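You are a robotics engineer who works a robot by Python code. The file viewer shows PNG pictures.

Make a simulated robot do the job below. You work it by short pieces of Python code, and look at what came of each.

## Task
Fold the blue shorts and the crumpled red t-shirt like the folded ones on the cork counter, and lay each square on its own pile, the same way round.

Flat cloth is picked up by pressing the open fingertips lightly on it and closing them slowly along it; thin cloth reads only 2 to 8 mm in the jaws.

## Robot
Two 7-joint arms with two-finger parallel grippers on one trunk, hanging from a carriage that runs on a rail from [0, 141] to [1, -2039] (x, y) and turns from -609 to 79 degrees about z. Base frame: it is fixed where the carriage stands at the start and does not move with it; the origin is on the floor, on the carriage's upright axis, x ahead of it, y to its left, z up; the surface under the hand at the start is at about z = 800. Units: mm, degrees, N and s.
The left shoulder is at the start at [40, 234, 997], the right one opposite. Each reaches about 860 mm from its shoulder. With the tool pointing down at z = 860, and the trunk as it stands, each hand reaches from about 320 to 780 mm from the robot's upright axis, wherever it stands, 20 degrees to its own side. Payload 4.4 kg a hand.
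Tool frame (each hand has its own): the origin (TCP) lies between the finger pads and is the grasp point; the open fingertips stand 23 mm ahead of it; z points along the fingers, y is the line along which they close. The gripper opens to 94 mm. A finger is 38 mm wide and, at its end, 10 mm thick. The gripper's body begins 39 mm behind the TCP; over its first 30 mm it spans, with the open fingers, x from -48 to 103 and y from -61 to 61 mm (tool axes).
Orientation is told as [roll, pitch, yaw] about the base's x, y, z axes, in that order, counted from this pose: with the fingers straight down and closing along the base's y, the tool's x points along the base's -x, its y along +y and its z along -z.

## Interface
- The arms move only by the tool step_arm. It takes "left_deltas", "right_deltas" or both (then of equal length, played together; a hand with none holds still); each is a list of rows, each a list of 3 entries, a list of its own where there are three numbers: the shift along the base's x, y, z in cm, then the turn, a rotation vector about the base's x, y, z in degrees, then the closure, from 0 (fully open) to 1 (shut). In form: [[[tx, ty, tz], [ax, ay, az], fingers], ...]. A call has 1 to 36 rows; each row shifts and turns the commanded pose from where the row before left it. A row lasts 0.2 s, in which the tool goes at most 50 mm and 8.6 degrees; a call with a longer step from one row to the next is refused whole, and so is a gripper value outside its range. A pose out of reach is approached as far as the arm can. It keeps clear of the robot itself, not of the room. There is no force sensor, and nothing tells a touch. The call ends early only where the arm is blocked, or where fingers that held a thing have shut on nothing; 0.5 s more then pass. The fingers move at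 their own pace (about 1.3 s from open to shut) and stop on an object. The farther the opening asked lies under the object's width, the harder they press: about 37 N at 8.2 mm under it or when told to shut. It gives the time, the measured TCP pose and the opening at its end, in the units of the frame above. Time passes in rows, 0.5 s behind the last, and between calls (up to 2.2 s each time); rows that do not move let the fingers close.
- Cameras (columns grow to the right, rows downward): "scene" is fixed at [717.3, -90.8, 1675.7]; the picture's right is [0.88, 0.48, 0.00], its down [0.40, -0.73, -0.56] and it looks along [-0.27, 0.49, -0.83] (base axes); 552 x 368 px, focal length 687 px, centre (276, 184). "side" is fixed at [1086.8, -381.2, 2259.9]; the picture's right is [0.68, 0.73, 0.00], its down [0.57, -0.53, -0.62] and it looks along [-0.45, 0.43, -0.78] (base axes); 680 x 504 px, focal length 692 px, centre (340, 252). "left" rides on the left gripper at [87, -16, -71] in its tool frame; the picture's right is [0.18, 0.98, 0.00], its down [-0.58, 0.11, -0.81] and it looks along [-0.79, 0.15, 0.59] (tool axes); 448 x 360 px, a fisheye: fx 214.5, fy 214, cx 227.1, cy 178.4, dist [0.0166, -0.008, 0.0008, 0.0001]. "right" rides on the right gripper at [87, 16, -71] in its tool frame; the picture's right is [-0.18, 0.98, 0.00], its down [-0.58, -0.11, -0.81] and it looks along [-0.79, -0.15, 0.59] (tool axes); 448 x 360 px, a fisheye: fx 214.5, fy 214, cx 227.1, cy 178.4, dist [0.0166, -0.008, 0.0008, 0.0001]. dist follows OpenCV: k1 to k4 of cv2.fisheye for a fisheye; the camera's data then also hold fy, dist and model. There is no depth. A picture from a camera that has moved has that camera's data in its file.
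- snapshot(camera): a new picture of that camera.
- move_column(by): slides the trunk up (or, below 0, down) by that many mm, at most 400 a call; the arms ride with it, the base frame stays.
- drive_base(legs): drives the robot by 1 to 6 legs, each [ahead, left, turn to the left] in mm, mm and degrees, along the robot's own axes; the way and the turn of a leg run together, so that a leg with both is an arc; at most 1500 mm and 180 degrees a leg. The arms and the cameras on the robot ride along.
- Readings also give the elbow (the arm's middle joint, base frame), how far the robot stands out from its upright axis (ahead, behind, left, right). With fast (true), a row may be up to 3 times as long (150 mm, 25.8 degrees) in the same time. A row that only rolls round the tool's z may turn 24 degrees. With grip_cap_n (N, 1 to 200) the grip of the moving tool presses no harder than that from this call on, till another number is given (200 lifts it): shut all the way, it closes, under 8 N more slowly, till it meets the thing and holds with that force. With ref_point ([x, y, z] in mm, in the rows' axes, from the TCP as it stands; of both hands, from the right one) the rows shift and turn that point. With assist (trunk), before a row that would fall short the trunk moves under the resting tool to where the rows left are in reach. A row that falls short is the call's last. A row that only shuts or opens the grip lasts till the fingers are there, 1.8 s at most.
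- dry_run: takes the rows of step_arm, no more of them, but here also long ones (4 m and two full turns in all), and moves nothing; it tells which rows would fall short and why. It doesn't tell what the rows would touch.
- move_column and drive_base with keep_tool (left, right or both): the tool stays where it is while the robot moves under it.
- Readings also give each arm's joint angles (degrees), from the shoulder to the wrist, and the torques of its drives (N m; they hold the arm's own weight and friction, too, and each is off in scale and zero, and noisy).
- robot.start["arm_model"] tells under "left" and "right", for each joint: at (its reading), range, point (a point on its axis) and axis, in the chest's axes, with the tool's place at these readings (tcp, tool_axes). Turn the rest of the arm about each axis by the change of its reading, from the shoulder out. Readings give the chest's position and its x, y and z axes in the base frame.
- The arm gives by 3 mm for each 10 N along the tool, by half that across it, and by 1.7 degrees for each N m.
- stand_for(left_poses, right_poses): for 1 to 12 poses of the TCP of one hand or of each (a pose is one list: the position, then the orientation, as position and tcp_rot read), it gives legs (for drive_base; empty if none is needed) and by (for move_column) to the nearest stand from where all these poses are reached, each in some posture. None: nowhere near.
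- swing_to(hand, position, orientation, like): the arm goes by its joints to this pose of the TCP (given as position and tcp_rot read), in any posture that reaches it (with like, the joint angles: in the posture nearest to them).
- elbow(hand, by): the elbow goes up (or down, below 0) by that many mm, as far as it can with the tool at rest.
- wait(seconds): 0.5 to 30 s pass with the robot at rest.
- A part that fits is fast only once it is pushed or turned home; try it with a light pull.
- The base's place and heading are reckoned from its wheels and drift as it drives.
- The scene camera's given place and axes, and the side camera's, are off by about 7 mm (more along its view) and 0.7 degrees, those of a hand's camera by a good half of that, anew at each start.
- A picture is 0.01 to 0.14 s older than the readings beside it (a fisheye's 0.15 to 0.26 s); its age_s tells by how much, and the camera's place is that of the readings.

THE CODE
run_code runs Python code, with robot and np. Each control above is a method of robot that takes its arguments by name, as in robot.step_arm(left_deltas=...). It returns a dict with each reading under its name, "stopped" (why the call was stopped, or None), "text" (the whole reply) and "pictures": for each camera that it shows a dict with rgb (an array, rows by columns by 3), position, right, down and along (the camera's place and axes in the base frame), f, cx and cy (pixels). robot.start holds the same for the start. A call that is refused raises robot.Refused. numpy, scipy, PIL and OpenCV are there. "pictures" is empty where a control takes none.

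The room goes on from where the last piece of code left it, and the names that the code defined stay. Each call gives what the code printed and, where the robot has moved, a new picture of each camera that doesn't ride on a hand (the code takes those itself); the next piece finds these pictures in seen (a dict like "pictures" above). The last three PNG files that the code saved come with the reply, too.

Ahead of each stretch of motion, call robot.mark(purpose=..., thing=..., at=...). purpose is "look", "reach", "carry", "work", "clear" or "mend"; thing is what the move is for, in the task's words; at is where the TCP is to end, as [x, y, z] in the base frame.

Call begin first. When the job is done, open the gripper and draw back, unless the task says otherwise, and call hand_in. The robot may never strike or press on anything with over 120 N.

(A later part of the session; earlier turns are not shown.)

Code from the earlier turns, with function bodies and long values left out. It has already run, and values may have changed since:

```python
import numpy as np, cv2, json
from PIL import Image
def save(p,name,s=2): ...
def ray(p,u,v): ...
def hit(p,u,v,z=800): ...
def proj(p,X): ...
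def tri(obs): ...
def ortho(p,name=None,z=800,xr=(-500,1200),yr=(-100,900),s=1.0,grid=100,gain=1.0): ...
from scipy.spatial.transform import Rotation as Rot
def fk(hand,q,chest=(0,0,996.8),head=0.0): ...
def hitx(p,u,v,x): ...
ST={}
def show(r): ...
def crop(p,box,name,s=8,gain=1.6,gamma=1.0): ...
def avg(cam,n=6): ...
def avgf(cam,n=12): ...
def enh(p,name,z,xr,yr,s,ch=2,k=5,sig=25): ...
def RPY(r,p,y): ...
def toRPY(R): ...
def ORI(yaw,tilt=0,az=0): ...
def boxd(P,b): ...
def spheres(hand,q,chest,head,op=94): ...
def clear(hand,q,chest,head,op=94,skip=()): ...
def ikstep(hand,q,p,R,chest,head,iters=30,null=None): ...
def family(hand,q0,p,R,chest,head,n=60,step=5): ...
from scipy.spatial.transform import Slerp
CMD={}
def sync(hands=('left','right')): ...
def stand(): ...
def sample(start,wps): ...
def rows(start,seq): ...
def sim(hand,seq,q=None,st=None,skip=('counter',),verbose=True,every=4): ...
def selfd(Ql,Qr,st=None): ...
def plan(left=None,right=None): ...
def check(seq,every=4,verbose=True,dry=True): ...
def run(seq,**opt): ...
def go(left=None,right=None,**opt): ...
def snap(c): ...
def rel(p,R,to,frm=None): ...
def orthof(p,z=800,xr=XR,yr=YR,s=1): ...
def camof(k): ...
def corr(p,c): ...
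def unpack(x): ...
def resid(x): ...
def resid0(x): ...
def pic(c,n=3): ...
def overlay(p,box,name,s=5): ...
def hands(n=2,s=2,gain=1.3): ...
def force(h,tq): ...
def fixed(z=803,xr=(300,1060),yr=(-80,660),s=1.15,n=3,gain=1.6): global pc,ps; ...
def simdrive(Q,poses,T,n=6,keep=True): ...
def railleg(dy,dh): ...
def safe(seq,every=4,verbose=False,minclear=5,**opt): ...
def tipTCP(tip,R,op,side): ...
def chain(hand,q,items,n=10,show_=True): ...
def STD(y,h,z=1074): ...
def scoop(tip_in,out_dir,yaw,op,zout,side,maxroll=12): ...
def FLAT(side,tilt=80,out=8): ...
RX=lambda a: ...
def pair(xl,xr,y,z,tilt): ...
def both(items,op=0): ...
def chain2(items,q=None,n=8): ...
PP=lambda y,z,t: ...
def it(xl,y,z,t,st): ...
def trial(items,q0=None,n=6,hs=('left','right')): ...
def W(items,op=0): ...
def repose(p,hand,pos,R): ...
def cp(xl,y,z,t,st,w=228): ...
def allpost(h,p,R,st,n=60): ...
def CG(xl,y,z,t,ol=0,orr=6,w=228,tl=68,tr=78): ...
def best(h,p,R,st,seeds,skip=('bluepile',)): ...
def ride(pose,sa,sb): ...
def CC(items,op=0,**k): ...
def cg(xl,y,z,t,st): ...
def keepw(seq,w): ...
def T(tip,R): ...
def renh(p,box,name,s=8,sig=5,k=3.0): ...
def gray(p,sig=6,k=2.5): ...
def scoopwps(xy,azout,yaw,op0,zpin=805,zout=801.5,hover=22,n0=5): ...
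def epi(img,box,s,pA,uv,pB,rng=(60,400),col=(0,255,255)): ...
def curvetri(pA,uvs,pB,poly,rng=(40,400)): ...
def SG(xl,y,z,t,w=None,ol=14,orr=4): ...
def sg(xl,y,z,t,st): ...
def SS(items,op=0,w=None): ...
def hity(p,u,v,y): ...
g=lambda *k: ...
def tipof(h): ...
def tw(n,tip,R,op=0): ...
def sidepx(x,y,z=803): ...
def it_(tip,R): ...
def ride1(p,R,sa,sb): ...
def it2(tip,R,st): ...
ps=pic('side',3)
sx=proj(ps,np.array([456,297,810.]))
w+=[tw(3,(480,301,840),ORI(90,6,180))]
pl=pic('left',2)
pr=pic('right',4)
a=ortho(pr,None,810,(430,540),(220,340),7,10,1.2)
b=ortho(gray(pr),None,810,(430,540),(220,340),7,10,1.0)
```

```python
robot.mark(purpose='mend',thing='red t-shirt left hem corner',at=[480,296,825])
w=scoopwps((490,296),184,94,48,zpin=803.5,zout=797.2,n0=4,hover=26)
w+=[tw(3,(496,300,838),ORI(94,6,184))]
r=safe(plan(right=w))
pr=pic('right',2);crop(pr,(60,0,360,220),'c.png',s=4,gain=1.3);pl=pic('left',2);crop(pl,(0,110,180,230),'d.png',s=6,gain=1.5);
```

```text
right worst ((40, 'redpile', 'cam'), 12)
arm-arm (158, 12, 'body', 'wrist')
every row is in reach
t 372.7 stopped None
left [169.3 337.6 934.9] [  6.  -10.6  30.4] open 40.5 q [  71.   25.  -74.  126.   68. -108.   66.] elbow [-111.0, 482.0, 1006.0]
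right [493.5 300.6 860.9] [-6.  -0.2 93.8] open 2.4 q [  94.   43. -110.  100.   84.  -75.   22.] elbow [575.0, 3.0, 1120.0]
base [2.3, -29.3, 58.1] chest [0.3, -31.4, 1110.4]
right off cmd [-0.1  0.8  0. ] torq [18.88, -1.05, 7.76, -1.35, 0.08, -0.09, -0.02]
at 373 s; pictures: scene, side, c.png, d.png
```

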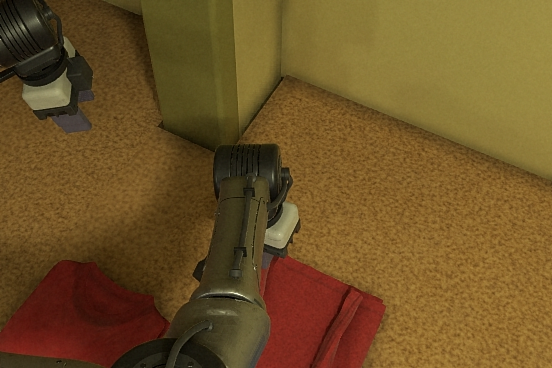

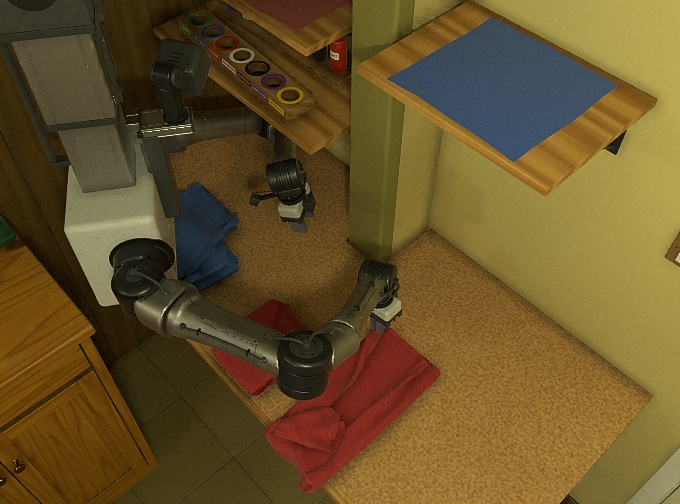

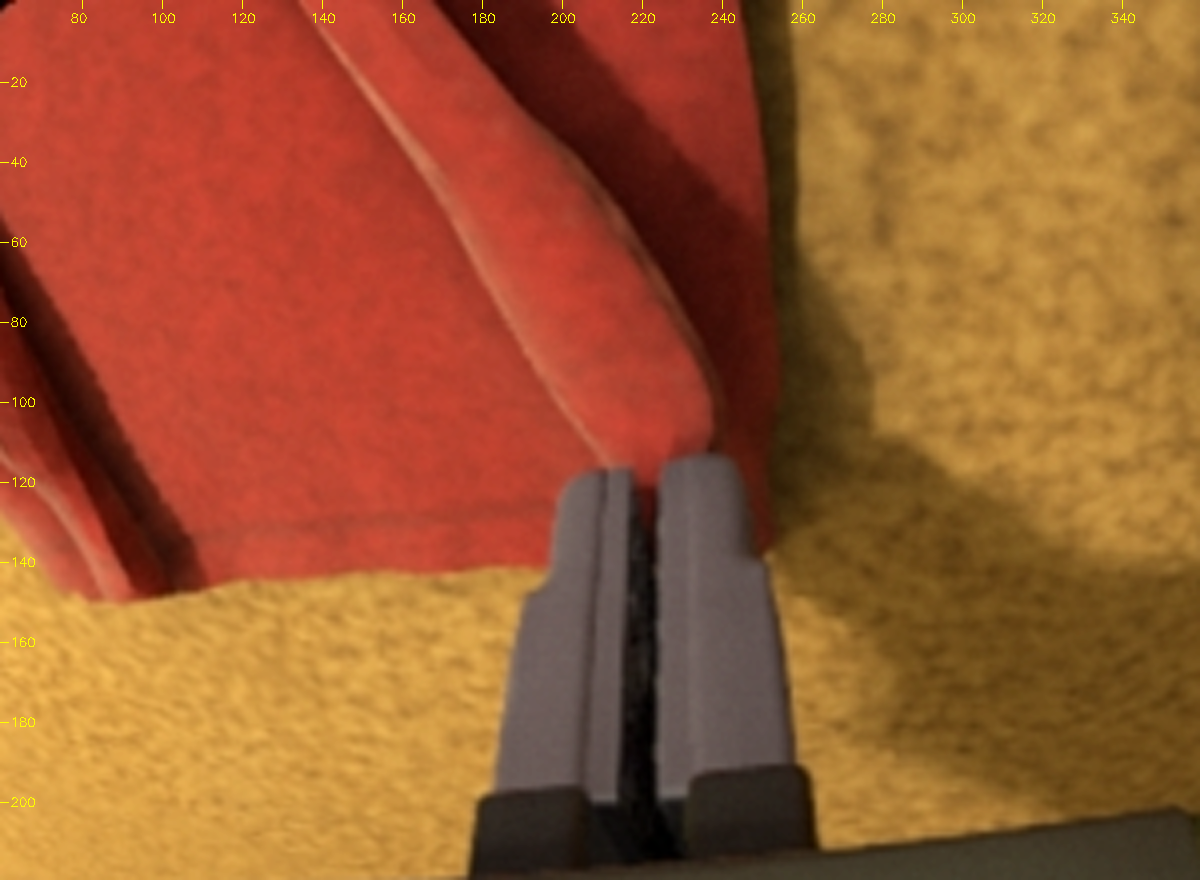

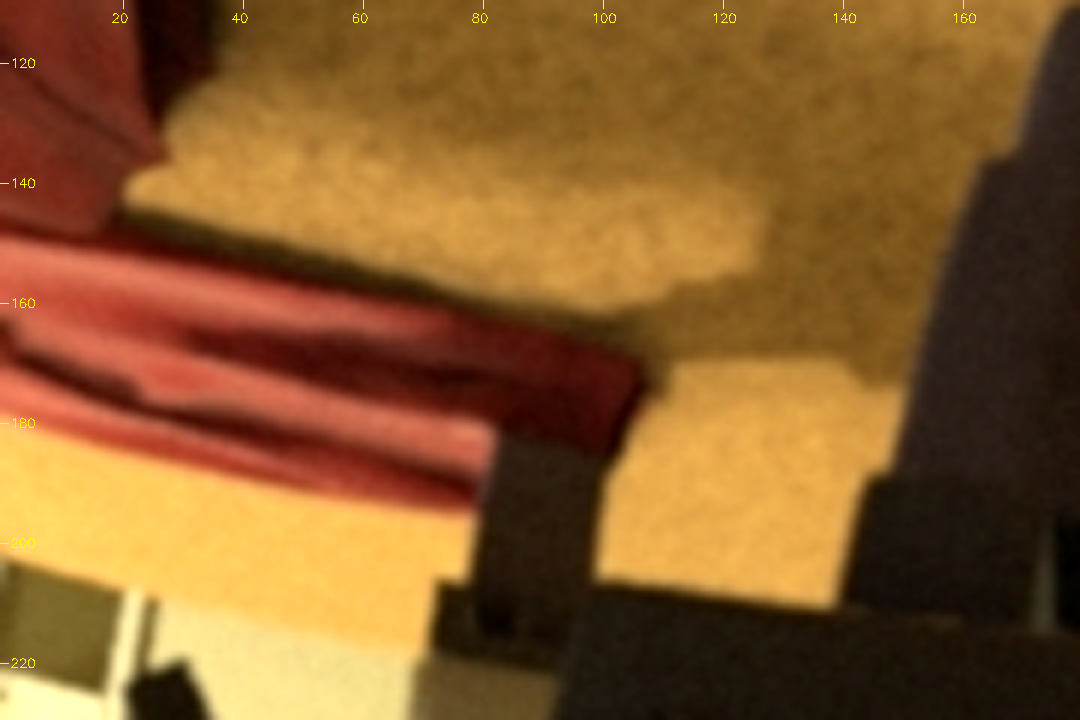

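```python
robot.mark(purpose='work',thing='red t-shirt left hem corner',at=[560,307,836])
r=safe(plan(right=[tw(3,(520,304,844),ORI(91,12,0)),tw(4,(550,308,817),ORI(88,32,0))]))
pr=pic('right',3);ps=pic('side',3);pc=pic('scene',3)
a=ortho(ps,None,810,(420,780),(-120,380),1.7,50,1.5);b=ortho(pc,None,810,(420,780),(-120,380),1.7,50,1.7);c=ortho(pr,None,810,(420,780),(-120,380),1.7,50,1.1)
Image.fromarray(np.hstack([a,b,c])).save('o1.png');crop(pr,(0,0,448,260),'c.png',s=3,gain=1.1);
```

```text
right worst ((100, 'redpile', 'cam'), 0)
arm-arm (203, 6, 'sh', 'sh')
every row is in reach
t 374.4 stopped None
left [169.4 337.4 934.9] [  6.  -10.6  30.4] open 40.5 q [  71.   25.  -74.  126.   68. -108.   66.] elbow [-111.0, 482.0, 1007.0]
right [561.6 308.6 836. ] [32.1  1.  88.3] open 2.4 q [ 81.  43. -98.  66. 122. -81. -13.] elbow [571.0, 2.0, 1060.0]
base [2.3, -29.3, 58.1] chest [0.4, -31.5, 1110.5]
right off cmd [-0.6  0.6 -0.5] torq [20.45, 1.2, 6.96, -0.62, 0.6, 0.0, 0.06]
at 374 s; pictures: scene, side, o1.png, c.png
```

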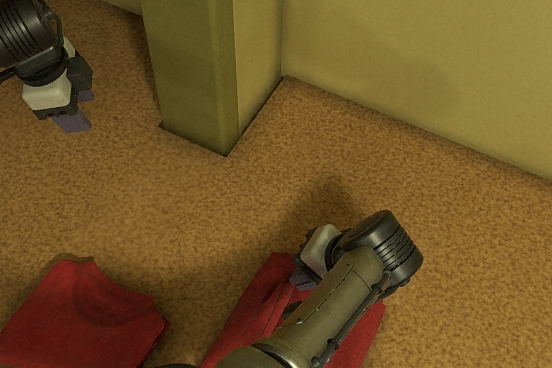

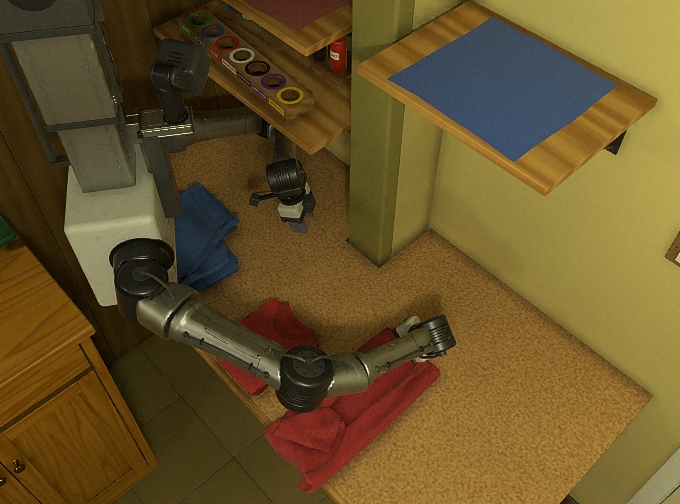

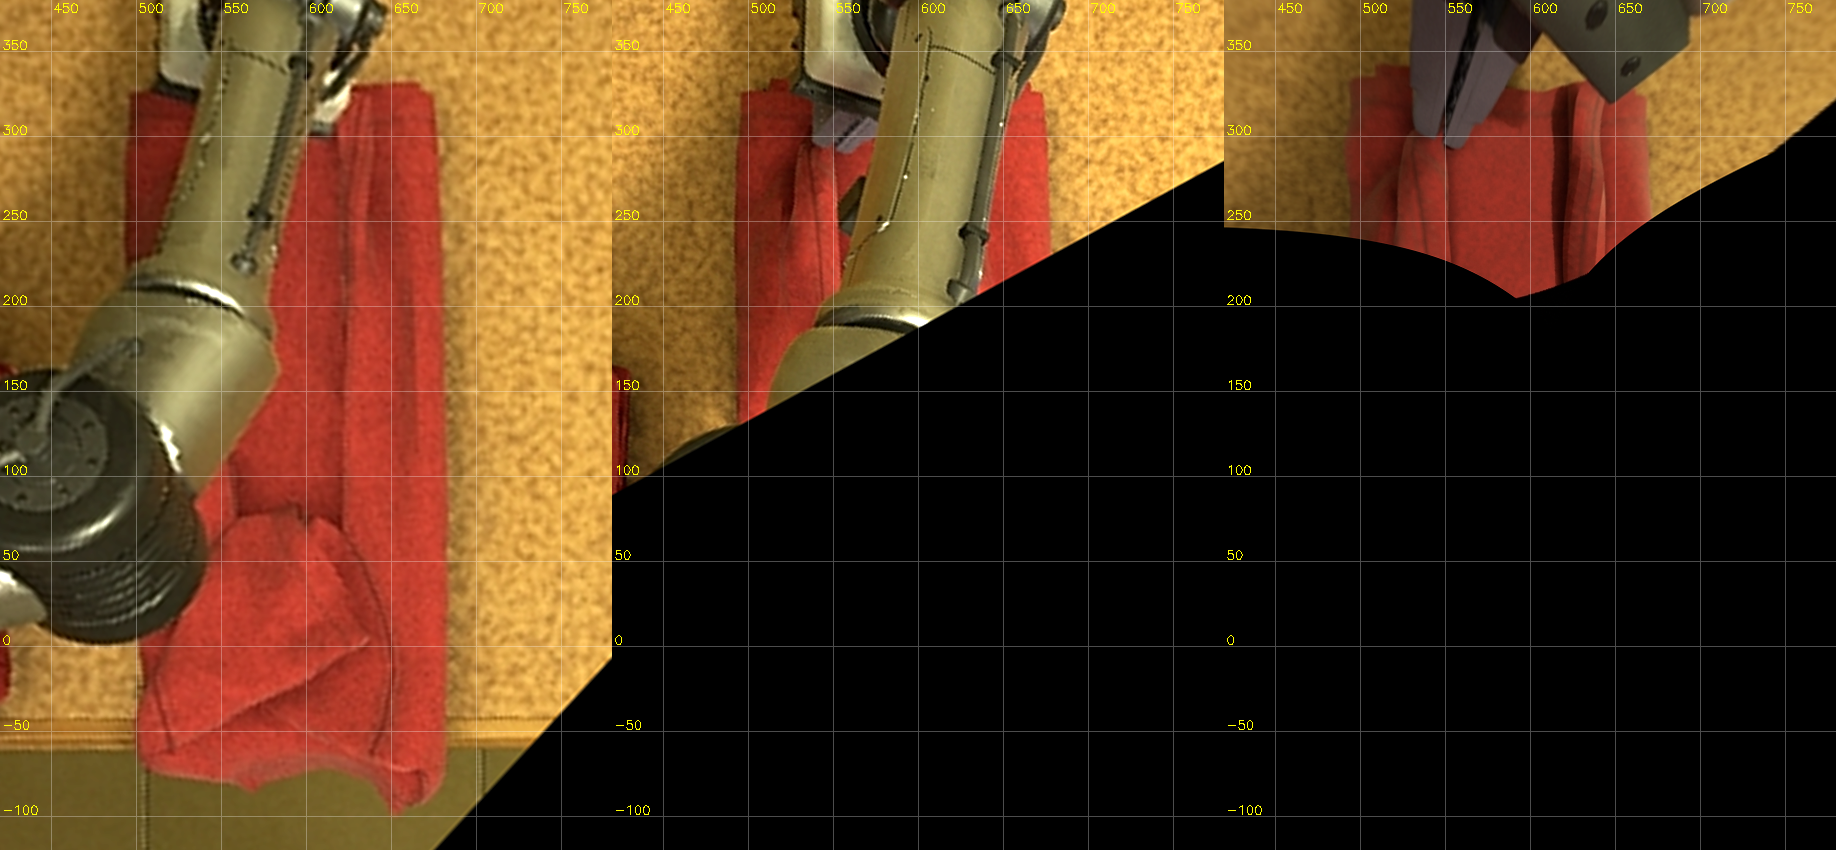

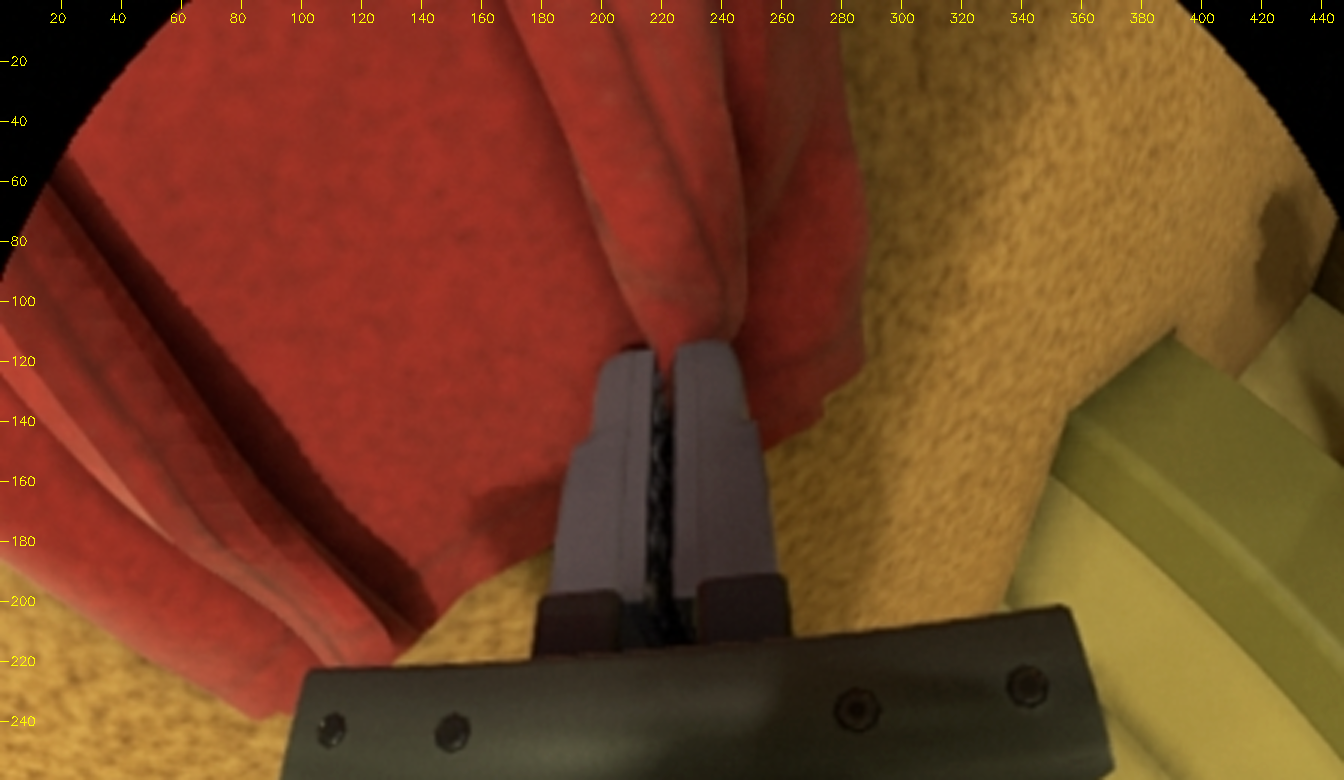

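```python
def HP(xl,y,z,t,w=130,ol=0,orr=0):
    Rl=FLAT('left',t,ol);Rr=FLAT('right',t,orr)
    return (T((xl,y,z),Rl),Rl),(T((xl+w,y,z),Rr),Rr)
ql=np.array(ST['left_joint angles'],float);qr=np.array(ST['right_joint angles'],float)
def follow(h,q,a,b,sa,sb,n=8):
    sl=Slerp([0,1],Rot.from_matrix([a[1],b[1]]));we=0
    for t in np.linspace(0,1,n+1)[1:]:
        st=(sa[0]*(1-t)+sb[0]*t,sa[1]*(1-t)+sb[1]*t)
        q,e,er=ikstep(h,q,a[0]*(1-t)+b[0]*t,sl(t).as_matrix(),*st);we=max(we,e,er)
    return q,we
s=stand()
G=HP(520,305,800,-10)
for y in (-30,0,30,60,90):
  for hd in (25,30,35,40,45,50):
    for z in (1060,1100):
        st=STD(y,hd,z);res=[]
        for i,(h,q) in enumerate((('left',ql),('right',qr))):
            q2,we=follow(h,q,CMD[h][:2],G[i],s,st)
            F=family(h,q2,*G[i],*st,n=25)
            if not F: res=None;break
            best=max(F,key=lambda q:clear(h,q,*st,30,('counter',))[0][0])
            res.append((h[0],clear(h,q2,*st,30,('counter',))[0],q2.round().astype(int).tolist(),clear(h,best,*st,30,('counter',))[0][0]))
        if res: print(y,hd,z,res)
```

```text
-30 45 1060 [('l', (56, 'pillar', 'fore'), [77, -14, -73, 37, 77, -91, 3], 67), ('r', (131, 'redpile', 'elbow'), [87, 14, -103, 37, 96, -89, -112], 164)]
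-30 45 1100 [('l', (65, 'pillar', 'fore'), [74, -15, -75, 32, 75, -87, 1], 84), ('r', (144, 'redpile', 'elbow'), [84, 12, -104, 32, 96, -86, -114], 189)]
0 40 1060 [('l', (-1, 'pillar', 'elbow'), [75, -5, -73, 51, 76, -92, 14], 46), ('r', (130, 'redpile', 'elbow'), [87, 11, -103, 37, 95, -89, -113], 156)]
0 40 1100 [('l', (6, 'pillar', 'elbow'), [72, -6, -74, 49, 75, -88, 12], 56), ('r', (143, 'redpile', 'elbow'), [84, 9, -104, 33, 95, -86, -115], 190)]
0 45 1060 [('l', (31, 'pillar', 'elbow'), [76, -14, -74, 41, 76, -91, 8], 57), ('r', (148, 'redpile', 'elbow'), [88, 21, -103, 49, 95, -88, -107], 153)]
0 45 1100 [('l', (40, 'pillar', 'elbow'), [73, -15, -75, 37, 75, -87, 6], 68), ('r', (162, 'redpile', 'elbow'), [85, 20, -104, 46, 94, -85, -108], 191)]
30 30 1060 [('l', (-61, 'pillar', 'elbow'), [72, 8, -71, 69, 76, -93, 27], -2), ('r', (102, 'redpile', 'elbow'), [85, -9, -104, 12, 96, -90, -129], 115)]
30 35 1060 [('l', (-48, 'pillar', 'elbow'), [73, 1, -72, 62, 76, -93, 23], 28), ('r', (127, 'redpile', 'elbow'), [87, 8, -103, 38, 95, -89, -115], 150)]
30 35 1100 [('l', (-42, 'pillar', 'elbow'), [70, 0, -74, 59, 74, -89, 21], 48), ('r', (141, 'redpile', 'elbow'), [84, 6, -104, 34, 95, -86, -117], 188)]
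30 40 1060 [('l', (-23, 'pillar', 'elbow'), [74, -7, -73, 54, 76, -92, 18], 42), ('r', (144, 'redpile', 'elbow'), [88, 18, -103, 50, 94, -88, -109], 148)]
30 40 1100 [('l', (-16, 'pillar', 'elbow'), [71, -8, -75, 51, 74, -89, 16], 53), ('r', (159, 'redpile', 'elbow'), [85, 17, -104, 47, 94, -85, -110], 187)]
30 45 1060 [('l', (7, 'pillar', 'elbow'), [75, -15, -74, 45, 76, -91, 12], 38), ('r', (147, 'bluepile', 'sh'), [89, 27, -102, 59, 93, -88, -104], 147)]
30 45 1100 [('l', (16, 'pillar', 'elbow'), [72, -16, -76, 41, 74, -88, 10], 41), ('r', (174, 'redpile', 'elbow'), [85, 26, -104, 56, 93, -84, -105], 186)]
60 25 1060 [('l', (-78, 'pillar', 'elbow'), [70, 13, -70, 76, 76, -94, 34], -47), ('r', (102, 'redpile', 'elbow'), [85, -12, -104, 11, 96, -90, -131], 116)]
60 30 1060 [('l', (-68, 'pillar', 'elbow'), [71, 6, -71, 70, 75, -93, 30], -16), ('r', (125, 'redpile', 'elbow'), [87, 4, -103, 38, 95, -89, -117], 145)]
60 30 1100 [('l', (-66, 'pillar', 'elbow'), [68, 6, -73, 68, 73, -90, 28], 22), ('r', (139, 'redpile', 'elbow'), [84, 3, -104, 34, 94, -86, -118], 185)]
60 35 1060 [('l', (-59, 'pillar', 'elbow'), [72, -1, -73, 63, 75, -93, 26], 14), ('r', (140, 'redpile', 'elbow'), [88, 15, -103, 50, 94, -88, -110], 144)]
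60 35 1100 [('l', (-57, 'pillar', 'elbow'), [69, -2, -74, 61, 73, -89, 24], 28), ('r', (155, 'redpile', 'elbow'), [85, 13, -104, 47, 93, -85, -111], 184)]
60 40 1060 [('l', (-42, 'pillar', 'elbow'), [73, -9, -74, 56, 75, -92, 21], 28), ('r', (144, 'bluepile', 'sh'), [89, 24, -102, 59, 93, -88, -106], 144)]
60 40 1100 [('l', (-35, 'pillar', 'elbow'), [70, -9, -75, 53, 73, -89, 19], 33), ('r', (170, 'redpile', 'elbow'), [85, 23, -104, 56, 92, -84, -106], 183)]
60 45 1060 [('l', (-14, 'pillar', 'elbow'), [74, -17, -75, 47, 75, -91, 16], 11), ('r', (144, 'bluepile', 'sh'), [89, 33, -102, 66, 92, -88, -102], 144)]
60 45 1100 [('l', (-5, 'pillar', 'elbow'), [71, -17, -76, 44, 74, -88, 14], 18), ('r', (183, 'redpile', 'elbow'), [86, 32, -103, 64, 91, -84, -102], 184)]
90 25 1060 [('l', (-88, 'pillar', 'elbow'), [70, 10, -71, 77, 75, -94, 37], -61), ('r', (122, 'redpile', 'elbow'), [87, 1, -103, 37, 94, -89, -119], 143)]
90 25 1100 [('l', (-84, 'pillar', 'elbow'), [67, 10, -72, 75, 73, -90, 35], -22), ('r', (136, 'redpile', 'elbow'), [84, -1, -105, 33, 94, -85, -121], 182)]
90 30 1060 [('l', (-77, 'pillar', 'elbow'), [71, 3, -72, 71, 75, -93, 33], -38), ('r', (136, 'redpile', 'elbow'), [88, 12, -103, 49, 93, -88, -112], 142)]
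90 30 1100 [('l', (-74, 'pillar', 'elbow'), [68, 3, -74, 68, 73, -90, 31], 9), ('r', (151, 'redpile', 'elbow'), [85, 10, -104, 46, 93, -85, -113], 182)]
90 35 1060 [('l', (-66, 'pillar', 'elbow'), [72, -4, -73, 64, 74, -93, 29], 0), ('r', (142, 'bluepile', 'sh'), [89, 21, -102, 58, 93, -88, -107], 142)]
90 35 1100 [('l', (-64, 'pillar', 'elbow'), [69, -4, -75, 62, 73, -89, 27], 13), ('r', (165, 'redpile', 'elbow'), [85, 20, -104, 56, 92, -84, -108], 182)]
90 40 1060 [('l', (-56, 'pillar', 'elbow'), [73, -11, -74, 57, 74, -92, 24], -1), ('r', (143, 'bluepile', 'sh'), [89, 29, -102, 66, 92, -88, -103], 143)]
90 40 1100 [('l', (-53, 'pillar', 'elbow'), [70, -11, -76, 54, 73, -89, 23], 12), ('r', (178, 'redpile', 'elbow'), [86, 28, -104, 64, 91, -84, -104], 183)]
90 45 1060 [('l', (-32, 'pillar', 'elbow'), [74, -18, -75, 48, 75, -91, 19], -14), ('r', (144, 'bluepile', 'sh'), [89, 38, -102, 73, 91, -88, -100], 144)]
90 45 1100 [('l', (-24, 'pillar', 'elbow'), [71, -19, -77, 45, 73, -88, 17], -11), ('r', (184, 'bluepile', 'sh'), [86, 37, -103, 71, 90, -84, -101], 184)]
at 374 s; pictures: none, as the robot has not moved
```

```python
s=stand();Z=1105
S1=STD(-31,45.5,Z);S2=STD(-286,45.5,Z);S3=STD(-335,35,Z)
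def I(pose,st): return (pose[0],pose[1],st)
cur=(tuple(CMD['left'][:2]),tuple(CMD['right'][:2]))
up=(cur[0],(T((590,330,880),ORI(130)),ORI(130)))
items=[I(cur,s),I(up,s),I(ride(up,s,S1),S1),I(HP(520,305,860,-8),S1),I(HP(520,305,800,-10),S1),I(HP(522,235,885,10),S1),I(HP(522,-20,885,10),S2),I(HP(526,-48,840,30),S2)]
rel=HP(526,-75,860,30);items+=[I(rel,S2),I(ride(rel,S2,S3),S3),I(HP(522,-110,815,68,140,8,0),S3),I(HP(522,-55,815,68,140,8,0),S3),I(HP(522,-20,950,35,140,4,0),S3),I(HP(522,0,1065,5,140),S3)]
out=chain2(items)
```

```text
left
  start [  71.   25.  -74.  126.   68. -108.   66.] 0 0
   [170. 337. 935.] [  71.   25.  -74.  126.   68. -108.   66.] el [-110.  481. 1006.] err 0 (36, 'shelfL', 'wrist')
   [245. 292. 929.] [  71.   25.  -74.  126.   68. -108.   66.] el [   3.  494. 1001.] err 0 (38, 'shelfL', 'wrist')
   [520. 308. 883.] [ 78. -14. -74.  37.  76. -92.   4.] el [ 193.  326. 1042.] err 0 (-1, 'pillar', 'fore')
   [520. 309. 823.] [ 74. -17. -75.  29.  75. -86.  -1.] el [ 197.  306. 1017.] err 0 (58, 'shelfL', 'elbow')
   [522. 231. 908.] [ 81. -19. -82.  49.  67. -96.  21.] el [ 209.  296. 1058.] err 0 (44, 'shelfL', 'elbow')
   [522. -24. 908.] [ 81. -19. -82.  49.  67. -96.  21.] el [ 209.   41. 1058.] err 0 (59, 'shelfL', 'elbow')
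   [526. -60. 860.] [  76.  -22.  -89.   51.   49. -101.   28.] el [ 211.   17. 1023.] err 33 (71, 'redpile', 'cam')
   [526. -86. 880.] [  76.  -22.  -87.   54.   49. -104.   30.] el [ 212.   18. 1028.] err 74 (63, 'redpile', 'elbow')
   [ 554. -235.  880.] [  78.  -22.  -89.   54.   52. -103.   31.] el [ 265.  -74. 1036.] err 47 (104, 'redpile', 'cam')
   [ 519. -131.  824.] [  69.  -22. -103.   52.   21. -114.   30.] el [250. -83. 977.] err 42 (68, 'redpile', 'elbow')
   [519. -76. 824.] [  70.  -16. -103.   56.   21. -113.   30.] el [244. -43. 981.] err 0 (64, 'redpile', 'elbow')
   [521. -33. 969.] [  83.   -5.  -80.   68.   48. -114.   23.] el [ 236.   41. 1067.] err 0 (75, 'redpile', 'elbow')
   [ 522.   -2. 1088.] [  92.   -2.  -64.   56.   71. -114.   18.] el [ 227.   61. 1132.] err 0 (157, 'redpile', 'elbow')
right
  start [ 81.  43. -98.  66. 122. -81. -13.] 0 0
   [590. 330. 903.] [  93.   42. -103.   78.   95.  -80.  -38.] el [ 573.    8. 1120.] err 0 (164, 'redpile', 'cam')
   [654. 195. 898.] [  93.   42. -103.   78.   95.  -80.  -38.] el [ 567. -116. 1114.] err 0 (178, 'redpile', 'body')
   [650. 308. 883.] [  89.   17. -102.   42.   96.  -88. -110.] el [ 509.   40. 1091.] err 0 (187, 'redpile', 'elbow')
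   [650. 309. 823.] [  83.   12. -104.   32.   95.  -85. -114.] el [ 489.   62. 1054.] err 0 (146, 'redpile', 'elbow')
   [652. 231. 908.] [  91.   42.  -98.   77.   94.  -73. -100.] el [ 567. -110. 1107.] err 0 (164, 'redpile', 'elbow')
   [652. -24. 908.] [  91.   42.  -98.   77.   94.  -73. -100.] el [ 567. -365. 1107.] err 0 (201, 'pot', 'sh')
   [656. -60. 860.] [  82.   54.  -95.   88.   92.  -49. -103.] el [ 568. -448. 1067.] err 0 (196, 'redpile', 'bodyb')
   [656. -86. 880.] [  83.   58.  -94.   92.   93.  -51. -104.] el [ 566. -477. 1077.] err 0 (198, 'redpile', 'bodyb')
   [ 681. -258.  880.] [  83.   58.  -94.   92.   93.  -51. -104.] el [ 522. -626. 1077.] err 0 (130, 'pot', 'sh')
   [ 662. -131.  824.] [  55.   44.  -68.   78.  124.  -27. -155.] el [ 503. -561.  946.] err 0 (130, 'pot', 'sh')
   [662. -76. 824.] [  58.   36.  -70.   70.  123.  -27. -153.] el [ 507. -508.  945.] err 0 (130, 'pot', 'sh')
   [662. -33. 969.] [  94.   28.  -98.   66.  108.  -53. -112.] el [ 535. -426. 1123.] err 0 (130, 'pot', 'sh')
   [ 662.   -2. 1088.] [ 103.   -5. -103.   11.  110.  -96. -129.] el [ 430. -246. 1182.] err 5 (130, 'pot', 'sh')
arm-arm (203, 0, 'sh', 'sh')
arm-arm (203, 0, 'sh', 'sh')
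arm-arm (203, 0, 'sh', 'sh')
arm-arm (18, 0, 'wrist', 'wrist')
arm-arm (21, 0, 'wrist', 'wrist')
arm-arm (12, 0, 'wrist', 'wrist')
arm-arm (12, 0, 'wrist', 'wrist')
arm-arm (32, 0, 'wrist', 'wrist')
arm-arm (41, 0, 'wrist', 'wrist')
arm-arm (41, 0, 'wrist', 'wrist')
arm-arm (44, 0, 'bodyb', 'bodyb')
arm-arm (44, 0, 'bodyb', 'bodyb')
arm-arm (28, 0, 'wrist', 'wrist')
arm-arm (16, 0, 'wrist', 'fore')
at 374 s; pictures: none, as the robot has not moved
```

```python
def KP(xl,y,z,t,w=140,ol=16,orr=2):
    Rl=RX(t-68)@FLAT('left',68,ol);Rr=RX(t-68)@FLAT('right',68,orr)
    return (T((xl,y,z),Rl),Rl),(T((xl+w,y,z),Rr),Rr)
S1=STD(-31,46,Z);S2=STD(-276,46,Z);S3=STD(-330,35,Z)
r1=ride(up,s,S1)
mid=((np.array([400,235,905.]),ORI(8)),(np.array([650,255,895.]),ORI(150)))
items=[I(cur,s),I(up,s),I(r1,S1),I(mid,S1),I(HP(517,305,850,-8,136),S1),I(HP(517,305,800,-10,136),S1),I(KP(519,250,875,5,136,6,0),S1),I(KP(519,5,875,5,136,6,0),S2),I(KP(519,5,875,5,136,6,0),S3),I(KP(523,-48,842,42,136,10,0),S3),
 I(KP(522,-110,820,68),S3),I(KP(522,-55,815,68),S3),I(KP(522,-45,950,42),S3),I(KP(522,-45,1060,25),S3),I(KP(274,-60,1065,5),S3)]
out=chain2(items)
q2={h:out[h][-1] for h in out}
for S4 in (STD(-190,35,Z),STD(-150,30,Z),STD(-210,42,Z)):
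    print('----',S4)
    chain2([I(KP(274,-60,1065,5),S3),I(KP(274,-60,1065,5),S4),I(KP(274,-10,1035,-5),S4),I(KP(274,90,965,-25),S4),I(KP(274,155,870,-42),S4),I(KP(274,195,900,-42),S4)],q2)
```

```text
5. 905.] [  74.    1.  -76.   88.   73. -102.   45.] el [ 127.  405. 1006.] err 0 (22, 'pillar', 'fore')
   [517. 308. 873.] [ 77. -15. -74.  37.  75. -91.   4.] el [ 190.  325. 1036.] err 0 (30, 'pillar', 'elbow')
   [517. 309. 823.] [ 74. -17. -75.  30.  75. -86.  -1.] el [ 193.  308. 1016.] err 0 (61, 'pillar', 'fore')
   [517. 248. 898.] [ 79. -14. -80.  56.  67. -91.  19.] el [ 189.  330. 1042.] err 0 (54, 'shelfL', 'elbow')
   [517.   3. 898.] [ 79. -14. -80.  56.  67. -91.  19.] el [ 189.   85. 1042.] err 0 (58, 'shelfL', 'elbow')
   [517.   3. 898.] [ 78.   6. -78.  69.  68. -93.  23.] el [ 196.  103. 1034.] err 0 (106, 'redpile', 'cam')
   [519. -63. 859.] [  80.   -7.  -98.   70.   46. -102.   35.] el [ 239.   28. 1038.] err 0 (75, 'redpile', 'cam')
   [ 516. -130.  829.] [  77.  -22. -115.   61.   35. -110.   37.] el [ 260.  -64. 1018.] err 0 (79, 'redpile', 'cam')
   [516. -75. 824.] [  79.  -16. -116.   64.   34. -106.   37.] el [ 253.  -23. 1022.] err 0 (67, 'redpile', 'cam')
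   [516. -60. 967.] [  90.   -3.  -93.   80.   51. -105.   32.] el [ 233.   56. 1102.] err 0 (67, 'redpile', 'cam')
   [ 516.  -54. 1080.] [  96.    0.  -78.   77.   64. -106.   26.] el [ 221.   73. 1148.] err 0 (169, 'redpile', 'cam')
   [ 268.  -62. 1087.] [  87.   25.  -59.  129.   90. -113.   59.] el [ 109.  196. 1100.] err 0 (88, 'shelfL', 'elbow')
right
  start [ 81.  43. -98.  66. 122. -81. -13.] 0 0
   [590. 330. 903.] [  93.   42. -103.   78.   95.  -80.  -38.] el [ 573.    8. 1120.] err 0 (164, 'redpile', 'cam')
   [652. 200. 898.] [  93.   42. -103.   78.   95.  -80.  -38.] el [ 568. -111. 1114.] err 0 (179, 'redpile', 'body')
   [650. 255. 895.] [  91.   33. -102.   67.   95.  -81.  -72.] el [ 555.  -54. 1107.] err 0 (194, 'redpile', 'body')
   [653. 308. 873.] [  88.   17. -103.   41.   96.  -87. -111.] el [ 510.   42. 1085.] err 0 (182, 'redpile', 'elbow')
   [653. 309. 823.] [  83.   13. -104.   32.   95.  -85. -114.] el [ 491.   62. 1054.] err 0 (147, 'redpile', 'elbow')
   [655. 248. 898.] [  91.   37. -100.   70.   95.  -77. -101.] el [ 562.  -76. 1105.] err 0 (162, 'redpile', 'elbow')
   [655.   3. 898.] [  91.   37. -100.   70.   95.  -77. -101.] el [ 562. -321. 1105.] err 0 (202, 'cab', 'sh')
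   [655.   3. 898.] [  88.    4.  -97.   31.   98.  -80. -119.] el [ 473. -281. 1088.] err 0 (133, 'pot', 'sh')
   [659. -63. 859.] [  76.   35.  -87.   72.   98.  -43. -116.] el [ 534. -470. 1030.] err 0 (133, 'pot', 'sh')
   [ 663. -131.  829.] [  53.   44.  -63.   77.  122.  -31. -155.] el [ 500. -557.  939.] err 0 (133, 'pot', 'sh')
   [663. -76. 824.] [  56.   36.  -65.   70.  120.  -31. -154.] el [ 502. -504.  935.] err 0 (133, 'pot', 'sh')
   [663. -60. 967.] [  87.   35.  -87.   73.  104.  -51. -115.] el [ 542. -470. 1088.] err 0 (133, 'pot', 'sh')
   [ 663.  -55. 1081.] [ 101.   26.  -90.   60.  107.  -76. -112.] el [ 527. -413. 1173.] err 0 (133, 'pot', 'sh')
   [ 415.  -62. 1088.] [111.  21. -95.  97. 110. -85. -71.] el [ 503. -392. 1235.] err 0 (133, 'pot', 'sh')
arm-arm (203, 0, 'sh', 'sh')
arm-arm (203, 0, 'sh', 'sh')
arm-arm (203, 0, 'sh', 'sh')
arm-arm (127, 0, 'wrist', 'wrist')
arm-arm (24, 0, 'wrist', 'wrist')
arm-arm (26, 0, 'wrist', 'wrist')
arm-arm (36, 0, 'wrist', 'wrist')
arm-arm (36, 0, 'wrist', 'wrist')
arm-arm (36, 0, 'wrist', 'wrist')
arm-arm (43, 0, 'bodyb', 'bodyb')
arm-arm (59, 0, 'bodyb', 'bodyb')
arm-arm (59, 0, 'bodyb', 'bodyb')
arm-arm (59, 0, 'bodyb', 'bodyb')
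arm-arm (59, 0, 'bodyb', 'bodyb')
arm-arm (59, 0, 'bodyb', 'bodyb')
---- (array([   0., -190., 1105.]), 35)
left
  start [  87.   25.  -59.  129.   90. -113.   59.] 0 0
   [ 268.  -62. 1087.] [  92.    3.  -65.  127.   92. -113.   80.] el [ 210.  233. 1131.] err 0 (42, 'shelfL', 'elbow')
   [ 268.   -8. 1057.] [  82.   15.  -61.  132.   88. -106.   72.] el [ 158.  295. 1072.] err 0 (25, 'shelfL', 'elbow')
   [268. 100. 985.] [ 61.  38. -52. 129.  89. -90.  46.] el [ 10. 359. 973.] err 0 (44, 'shelfL', 'elbow')
   [268. 170. 886.] [ 43.  46. -47. 116.  98. -77.  20.] el [-81. 351. 920.] err 0 (32, 'bluepile', 'elbow')
   [268. 210. 916.] [ 47.  48. -44. 112. 103. -81.  16.] el [-84. 362. 939.] err 0 (35, 'bluepile', 'elbow')
right
  start [111.  21. -95.  97. 110. -85. -71.] 0 0
   [ 415.  -62. 1088.] [115.  42. -94. 120. 112. -86. -68.] el [ 521. -386. 1229.] err 0 (143, 'pot', 'sh')
   [ 415.   -8. 1058.] [112.  30. -98. 109. 113. -91. -68.] el [ 518. -306. 1228.] err 0 (196, 'cab', 'sh')
   [415. 100. 986.] [ 104.    5. -106.   78.  115. -103.  -76.] el [ 469. -151. 1186.] err 0 (164, 'redpile', 'body')
   [415. 170. 887.] [  90.  -22. -127.   30.  120. -114.  -99.] el [ 349.  -31. 1088.] err 0 (65, 'redpile', 'body')
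   [415. 210. 917.] [  93.  -22. -125.   27.  119. -114.  -99.] el [ 347.  -29. 1102.] err 30 (69, 'redpile', 'body')
arm-arm (59, 0, 'bodyb', 'bodyb')
arm-arm (59, 0, 'bodyb', 'bodyb')
arm-arm (59, 0, 'bodyb', 'bodyb')
arm-arm (59, 0, 'bodyb', 'bodyb')
arm-arm (59, 0, 'bodyb', 'bodyb')
arm-arm (72, 0, 'bodyb', 'bodyb')
---- (array([   0., -150., 1105.]), 30)
left
  start [  87.   25.  -59.  129.   90. -113.   59.] 0 0
   [ 268.  -62. 1087.] [  93.    0.  -66.  127.   93. -113.   89.] el [ 254.  236. 1140.] err 0 (39, 'shelfL', 'elbow')
   [ 268.   -8. 1057.] [  84.   13.  -63.  134.   89. -107.   82.] el [ 211.  307. 1081.] err 0 (13, 'shelfL', 'elbow')
   [268. 100. 985.] [ 61.  39. -53. 136.  87. -89.  56.] el [ 52. 398. 974.] err 0 (33, 'shelfL', 'elbow')
   [268. 170. 886.] [ 40.  51. -48. 124.  95. -71.  27.] el [-65. 403. 926.] err 0 (62, 'redpile', 'body')
   [268. 210. 916.] [ 43.  54. -44. 121. 102. -74.  23.] el [-74. 414. 948.] err 0 (66, 'bluepile', 'cam')
right
  start [111.  21. -95.  97. 110. -85. -71.] 0 0
   [ 415.  -62. 1088.] [114.  42. -93. 122. 112. -86. -71.] el [ 502. -392. 1228.] err 0 (144, 'pot', 'sh')
   [ 415.   -8. 1058.] [112.  29. -97. 112. 113. -90. -70.] el [ 506. -309. 1229.] err 0 (193, 'cab', 'sh')
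   [415. 100. 986.] [ 104.    5. -106.   82.  114. -102.  -76.] el [ 469. -150. 1191.] err 0 (164, 'redpile', 'body')
   [415. 170. 887.] [  92.  -19. -120.   43.  115. -113.  -93.] el [ 376.  -32. 1101.] err 0 (65, 'redpile', 'body')
   [415. 210. 917.] [  94.  -22. -121.   34.  116. -114.  -97.] el [ 359.  -19. 1109.] err 23 (71, 'redpile', 'body')
arm-arm (59, 0, 'bodyb', 'bodyb')
arm-arm (59, 0, 'bodyb', 'bodyb')
arm-arm (59, 0, 'bodyb', 'bodyb')
arm-arm (59, 0, 'bodyb', 'bodyb')
arm-arm (59, 0, 'bodyb', 'bodyb')
arm-arm (71, 0, 'bodyb', 'bodyb')
---- (array([   0., -210., 1105.]), 42)
left
  start [  87.   25.  -59.  129.   90. -113.   59.] 0 0
   [ 268.  -62. 1087.] [  91.    1.  -65.  124.   89. -111.   72.] el [ 165.  226. 1127.] err 0 (50, 'shelfL', 'elbow')
   [ 268.   -8. 1057.] [  82.   12.  -62.  127.   87. -105.   63.] el [ 112.  278. 1069.] err 0 (37, 'shelfL', 'elbow')
   [268. 100. 985.] [ 63.  31. -54. 122.  90. -91.  39.] el [-16. 324. 973.] err 0 (50, 'bluepile', 'elbow')
   [268. 170. 886.] [ 48.  38. -50. 107.  98. -82.  15.] el [-86. 311. 913.] err 0 (-5, 'bluepile', 'elbow')
   [268. 210. 916.] [ 52.  39. -48. 103. 103. -86.  12.] el [-85. 322. 933.] err 0 (-2, 'bluepile', 'elbow')
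right
  start [111.  21. -95.  97. 110. -85. -71.] 0 0
   [ 415.  -62. 1088.] [116.  47. -95. 123. 112. -87. -64.] el [ 542. -378. 1224.] err 0 (145, 'pot', 'sh')
   [ 415.   -8. 1058.] [113.  35. -99. 112. 113. -91. -64.] el [ 538. -299. 1225.] err 0 (200, 'cab', 'sh')
   [415. 100. 986.] [ 104.   12. -106.   80.  115. -103.  -73.] el [ 488. -147. 1185.] err 0 (164, 'redpile', 'body')
   [415. 170. 887.] [  91.  -14. -123.   36.  118. -114.  -93.] el [ 377.  -33. 1094.] err 0 (65, 'redpile', 'body')
   [415. 210. 917.] [  93.  -22. -144.   22.  137. -114. -103.] el [ 332.  -11. 1099.] err 16 (71, 'redpile', 'body')
arm-arm (59, 0, 'bodyb', 'bodyb')
arm-arm (59, 0, 'bodyb', 'bodyb')
arm-arm (59, 0, 'bodyb', 'bodyb')
arm-arm (59, 0, 'bodyb', 'bodyb')
arm-arm (59, 0, 'bodyb', 'bodyb')
arm-arm (62, 0, 'bodyb', 'bodyb')
at 374 s; pictures: none, as the robot has not moved
```

```python
s=stand();S1=(np.array([0.4,-31.,s[0][2]]),46)
pre=ride(HP(517,268,875,-4,136),S1,s)
print(pre[0][0],pre[1][0])
Lw=[(3,CMD['left'][0],CMD['left'][1],40),(7,np.array([305,318,918.]),ORI(20,3,200),46),(9,pre[0][0],pre[0][1],50)]
Rw=[tw(3,(555,308,819),ORI(88,32,0),22),tw(3,(588,310,832),ORI(90,22,0),30),tw(5,(600,345,868),ORI(125,8,0),44),(9,pre[1][0],pre[1][1],50)]
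seq=plan(left=Lw,right=Rw)
def maxstep(seq):
    for h in seq:
        rr=rows(CMD[h],seq[h]);print(h,'max step',round(max(np.linalg.norm(r[0]) for r in rr)*10,1),'turn',round(max(np.linalg.norm(r[1]) for r in rr),1))
maxstep(seq)
Q={h:sim(h,seq[h],every=3) for h in seq};selfd(Q['left'],Q['right'])
for t in (0,.33,.66,1): print([clear(h,Q[h][-1],s[0],s[1]*(1-t)+46*t,50,('counter',))[:2] for h in Q])
```

```text
[443.39423429 369.74141489 897.94397316] [576.43514165 397.95695968 897.94397316]
left max step 26.2 turn 2.1
right max step 14.1 turn 7.5
  left 2 [170. 337. 935.] [  71.   25.  -74.  126.   68. -108.   66.] el [-110.  481. 1006.] err 0 0 [(36, 'shelfL', 'wrist'), (84, 'pillar', 'body')]
  left 5 [210. 329. 930.] [  72.   20.  -74.  118.   70. -106.   60.] el [ -75.  473. 1005.] err 0 0 [(40, 'shelfL', 'wrist'), (61, 'pillar', 'body')]
  left 8 [285. 319. 921.] [  73.    9.  -75.  102.   71. -103.   51.] el [ -12.  448. 1007.] err 0 0 [(47, 'pillar', 'fore'), (68, 'shelfL', 'wrist')]
  left 11 [342. 324. 913.] [  74.    2.  -76.   87.   72. -100.   42.] el [  30.  425. 1014.] err 0 0 [(26, 'pillar', 'fore'), (79, 'shelfL', 'upper')]
  left 14 [398. 346. 905.] [ 76.  -6. -76.  69.  72. -97.  29.] el [  71.  396. 1027.] err 0 0 [(16, 'pillar', 'fore'), (69, 'shelfL', 'elbow')]
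  left 17 [437. 367. 899.] [ 78. -14. -76.  49.  73. -94.  16.] el [ 108.  362. 1043.] err 0 0 [(20, 'pillar', 'fore'), (53, 'shelfL', 'elbow')]
  left 19 [443. 370. 898.] [ 78. -15. -76.  45.  74. -93.  13.] el [ 116.  354. 1047.] err 0 0 [(24, 'pillar', 'fore'), (50, 'shelfL', 'elbow')]
left worst ((14, 'pillar', 'fore'), 15)
  right 2 [567. 308. 839.] [ 81.  43. -98.  65. 122. -82. -14.] el [ 571.    3. 1061.] err 0 0 [(159, 'redpile', 'cam'), (203, 'bluepile', 'sh')]
  right 5 [597. 310. 853.] [  85.   43. -100.   65.  114.  -81.  -14.] el [ 573.    3. 1079.] err 0 0 [(184, 'redpile', 'cam'), (203, 'bluepile', 'sh')]
  right 8 [602. 329. 879.] [  88.   41. -100.   66.  107.  -82.  -31.] el [ 569.   18. 1097.] err 0 0 [(197, 'redpile', 'body'), (203, 'bluepile', 'sh')]
  right 11 [602. 352. 892.] [  90.   38. -101.   64.  102.  -82.  -49.] el [ 561.   38. 1105.] err 0 0 [(203, 'bluepile', 'sh'), (207, 'redpile', 'body')]
  right 14 [593. 374. 895.] [  90.   33. -101.   60.  100.  -84.  -70.] el [ 547.   64. 1106.] err 0 0 [(197, 'wall', 'body'), (203, 'bluepile', 'sh')]
  right 17 [581. 392. 897.] [  90.   30. -101.   59.   97.  -85.  -91.] el [ 535.   84. 1107.] err 0 0 [(173, 'wall', 'body'), (179, 'pillar', 'wrist')]
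  right 19 [576. 398. 898.] [  91.   29. -102.   59.   95.  -85. -104.] el [ 532.   89. 1109.] err 0 0 [(167, 'pillar', 'wrist'), (168, 'wall', 'body')]
right worst ((155, 'redpile', 'cam'), 0)
arm-arm (21, 19, 'wrist', 'wrist')
[[(24, 'pillar', 'fore'), (50, 'shelfL', 'elbow')], [(167, 'pillar', 'wrist'), (168, 'wall', 'body')]]
[[(40, 'pillar', 'fore'), (50, 'shelfL', 'elbow')], [(205, 'bluepile', 'sh'), (205, 'pillar', 'wrist')]]
[[(50, 'shelfL', 'elbow'), (58, 'pillar', 'fore')], [(207, 'bluepile', 'sh'), (216, 'redpile', 'elbow')]]
[[(50, 'shelfL', 'elbow'), (64, 'pillar', 'elbow')], [(210, 'bluepile', 'sh'), (217, 'redpile', 'elbow')]]
at 374 s; pictures: none, as the robot has not moved
```

```python
A=HP(492,228,878,-2,136)[0];B=HP(517,255,875,-4,140)[1]
pre=ride((A,B),S1,s);print(pre[0][0],pre[1][0])
Lw=[(1,CMD['left'][0],CMD['left'][1],40),(9,np.array([295,283,918.]),ORI(20,3,200),46),(10,pre[0][0],pre[0][1],50)]
Rw=[tw(3,(555,308,819),ORI(88,32,0),22),tw(3,(588,310,832),ORI(90,22,0),30),tw(5,(600,340,868),ORI(125,8,0),44),(9,pre[1][0],pre[1][1],50)]
seq=plan(left=Lw,right=Rw);maxstep(seq)
robot.mark(purpose='reach',thing='red t-shirt hem',at=[653,255,898])
r=safe(seq,minclear=30)
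if r and not r['stopped']:
    s=stand()
    c=[clear('left',ST['left_joint angles'],s[0],s[1]*(1-t)+46*t,50,('counter',))[0] for t in (0,.33,.66,1)];print(c)
    if min(x[0] for x in c)>25:
        r=show(robot.drive_base(legs=[[0,0,float(46-s[1])]]));sync()
        fixed(z=810,xr=(400,780),yr=(-120,380),s=1.9);pl,pr=hands(3)
```

```text
[427.40320345 324.6407884  900.98598902] [583.04518365 386.06968308 897.94397316]
left max step 20.4 turn 1.6
right max step 14.1 turn 7.5
left worst ((28, 'pillar', 'fore'), 16)
right worst ((155, 'redpile', 'cam'), 0)
arm-arm (47, 19, 'wrist', 'wrist')
every row is in reach
NOT RUN
at 374 s; pictures: scene, side
```

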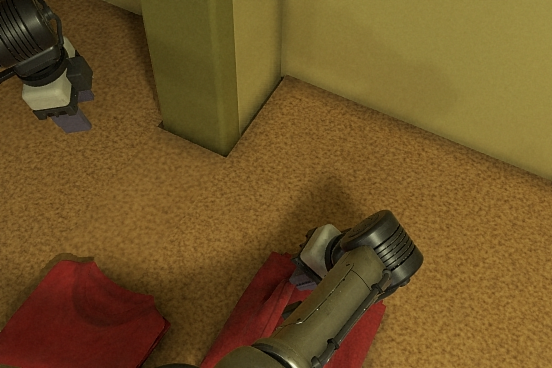

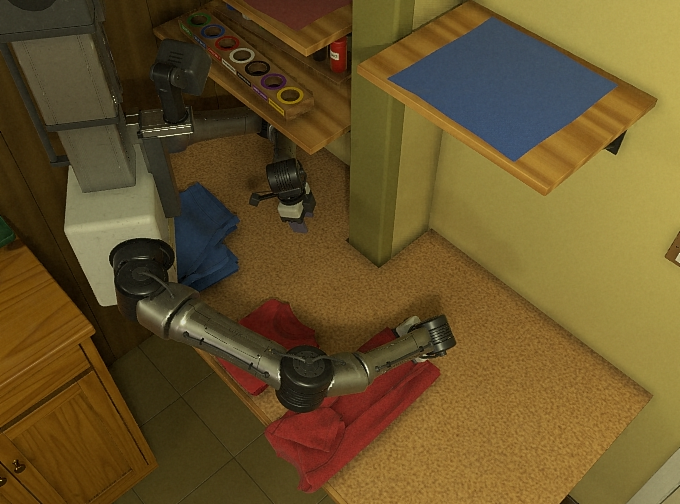

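```python
s=stand()
for via,end,yaw in [((270,250),(492,228),0),((270,235),(492,200),0),((250,240),(480,190),0),((280,230),(500,190),0)]:
    A=HP(*end,880,0,136)[0];pre=ride((A,B),S1,s)
    Lw=[(1,CMD['left'][0],CMD['left'][1],40),(9,np.array([*via,922.]),ORI(18,3,200),46),(10,pre[0][0],pre[0][1],50)]
    seq=plan(left=Lw,right=Rw);Q=sim('left',seq['left'],verbose=False)
    print(via,end,pre[0][0].round(),'j2min',min(q[1] for q in Q).round(),'end',Q[-1].round(),[clear('left',Q[-1],s[0],h,50,('counter',))[0] for h in (54,50,46)])
```

```text
left worst ((31, 'pillar', 'fore'), 16)
(270, 250) (492, 228) [428. 324. 903.] j2min -13.0 end [ 77. -13. -78.  60.  72. -96.  24.] [(50, 'pillar', 'fore'), (53, 'pillar', 'elbow'), (53, 'pillar', 'elbow')]
left worst ((36, 'shelfL', 'wrist'), 0)
(270, 235) (492, 200) [433. 296. 903.] j2min -15.0 end [ 77. -15. -78.  61.  71. -97.  27.] [(60, 'shelfL', 'elbow'), (60, 'pillar', 'elbow'), (60, 'shelfL', 'elbow')]
left worst ((36, 'shelfL', 'wrist'), 0)
(250, 240) (480, 190) [424. 284. 903.] j2min -14.0 end [ 76. -14. -78.  66.  72. -98.  31.] [(63, 'pillar', 'elbow'), (56, 'pillar', 'elbow'), (58, 'pillar', 'elbow')]
left worst ((36, 'shelfL', 'wrist'), 0)
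(280, 230) (500, 190) [443. 288. 903.] j2min -17.0 end [ 77. -17. -78.  58.  71. -96.  27.] [(57, 'shelfL', 'elbow'), (57, 'shelfL', 'elbow'), (59, 'shelfL', 'elbow')]
at 374 s; pictures: none, as the robot has not moved
```

```python
A=HP(492,200,880,0,136)[0];pre=ride((A,B),S1,s)
Lw=[(1,CMD['left'][0],CMD['left'][1],40),(9,np.array([270,235,922.]),ORI(18,3,200),46),(10,pre[0][0],pre[0][1],50)]
seq=plan(left=Lw,right=Rw);maxstep(seq)
robot.mark(purpose='reach',thing='red t-shirt hem',at=[653,255,898])
def lclear(): return clear('left',ST['left_joint angles'],*stand(),50,('counter',))[:2]
r=safe({h:seq[h][:11] for h in seq},minclear=30);print(lclear())
if r and not r['stopped']:
    r=safe({h:seq[h][11:] for h in seq},minclear=25);print(lclear())
if r and not r['stopped']:
    s=stand()
    c=[clear('left',ST['left_joint angles'],s[0],s[1]*(1-t)+46*t,50,('counter',))[0] for t in (0,.33,.66,1)];print(c)
    if min(x[0] for x in c)>25:
        r=show(robot.drive_base(legs=[[0,0,float(46-s[1])]]));sync()
        fixed(z=810,xr=(400,780),yr=(-120,380),s=1.9);pl,pr=hands(3)
```

```text
left max step 22.4 turn 1.8
right max step 14.1 turn 7.5
left worst ((36, 'shelfL', 'wrist'), 0)
right worst ((155, 'redpile', 'cam'), 0)
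arm-arm (203, 10, 'sh', 'sh')
every row is in reach
t 377.2 stopped None
left [284.7 237.7 920.4] [ 0.2 -2.7 17.4] open 46.4 q [ 79.   4. -84. 107.  78. -97.  61.] elbow [24.0, 437.0, 1043.0]
right [602.9 340.8 890.8] [  6.7  -4.5 124.9] open 43.7 q [  90.   40. -101.   67.  103.  -81.  -42.] elbow [567.0, 24.0, 1106.0]
base [2.3, -29.3, 58.1] chest [0.4, -31.5, 1111.3]
left off cmd [-0.2  1.1  0.2] torq [18.01, -0.6, 8.35, 1.48, -0.18, 0.13, 0.08]
right off cmd [-0.3  0.8  0. ] torq [20.91, 0.06, 7.29, -1.33, 0.3, 0.02, 0.07]
[(53, 'shelfL', 'elbow'), (70, 'pillar', 'fore')]
left worst ((36, 'shelfL', 'elbow'), 8)
right worst ((176, 'pillar', 'wrist'), 8)
arm-arm (54, 8, 'wrist', 'fore')
every row is in reach
t 379.6 stopped None
left [432.6 297.8 903.1] [-0.1 -0.1 11.9] open 49.5 q [ 81. -14. -84.  61.  78. -93.  28.] elbow [112.0, 361.0, 1056.0]
right [582.9 386.7 898. ] [   3.9   -0.2 -167.9] open 49.6 q [  91.   31. -101.   61.   95.  -85. -104.] elbow [539.0, 77.0, 1108.0]
base [2.3, -29.3, 58.1] chest [0.5, -31.4, 1109.7]
left off cmd [-0.8  1.3  0.1] torq [19.72, -1.37, 7.06, 1.84, -0.1, 0.05, 0.09]
right off cmd [-0.1  0.6  0.1] torq [23.04, -0.71, 6.74, -2.08, 0.11, -0.05, 0.09]
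[(39, 'shelfL', 'elbow'), (45, 'pillar', 'fore')]
[(39, 'shelfL', 'elbow'), (39, 'shelfL', 'elbow'), (39, 'shelfL', 'elbow'), (39, 'shelfL', 'elbow')]
t 380.9 stopped None
left [490.9 201.5 903.2] [0.  0.  0.1] open 49.5 q [ 81. -14. -84.  61.  78. -93.  28.] elbow [190.0, 329.0, 1056.0]
right [655.5 258.  897.9] [   3.8   -0.3 -179.8] open 49.6 q [  91.   31. -101.   61.   95.  -85. -104.] elbow [550.0, -37.0, 1108.0]
base [-2.7, -30.9, 46.2] chest [-0.2, -31.6, 1109.7]
at 381 s; pictures: scene, side, o1.png, hands.png
```

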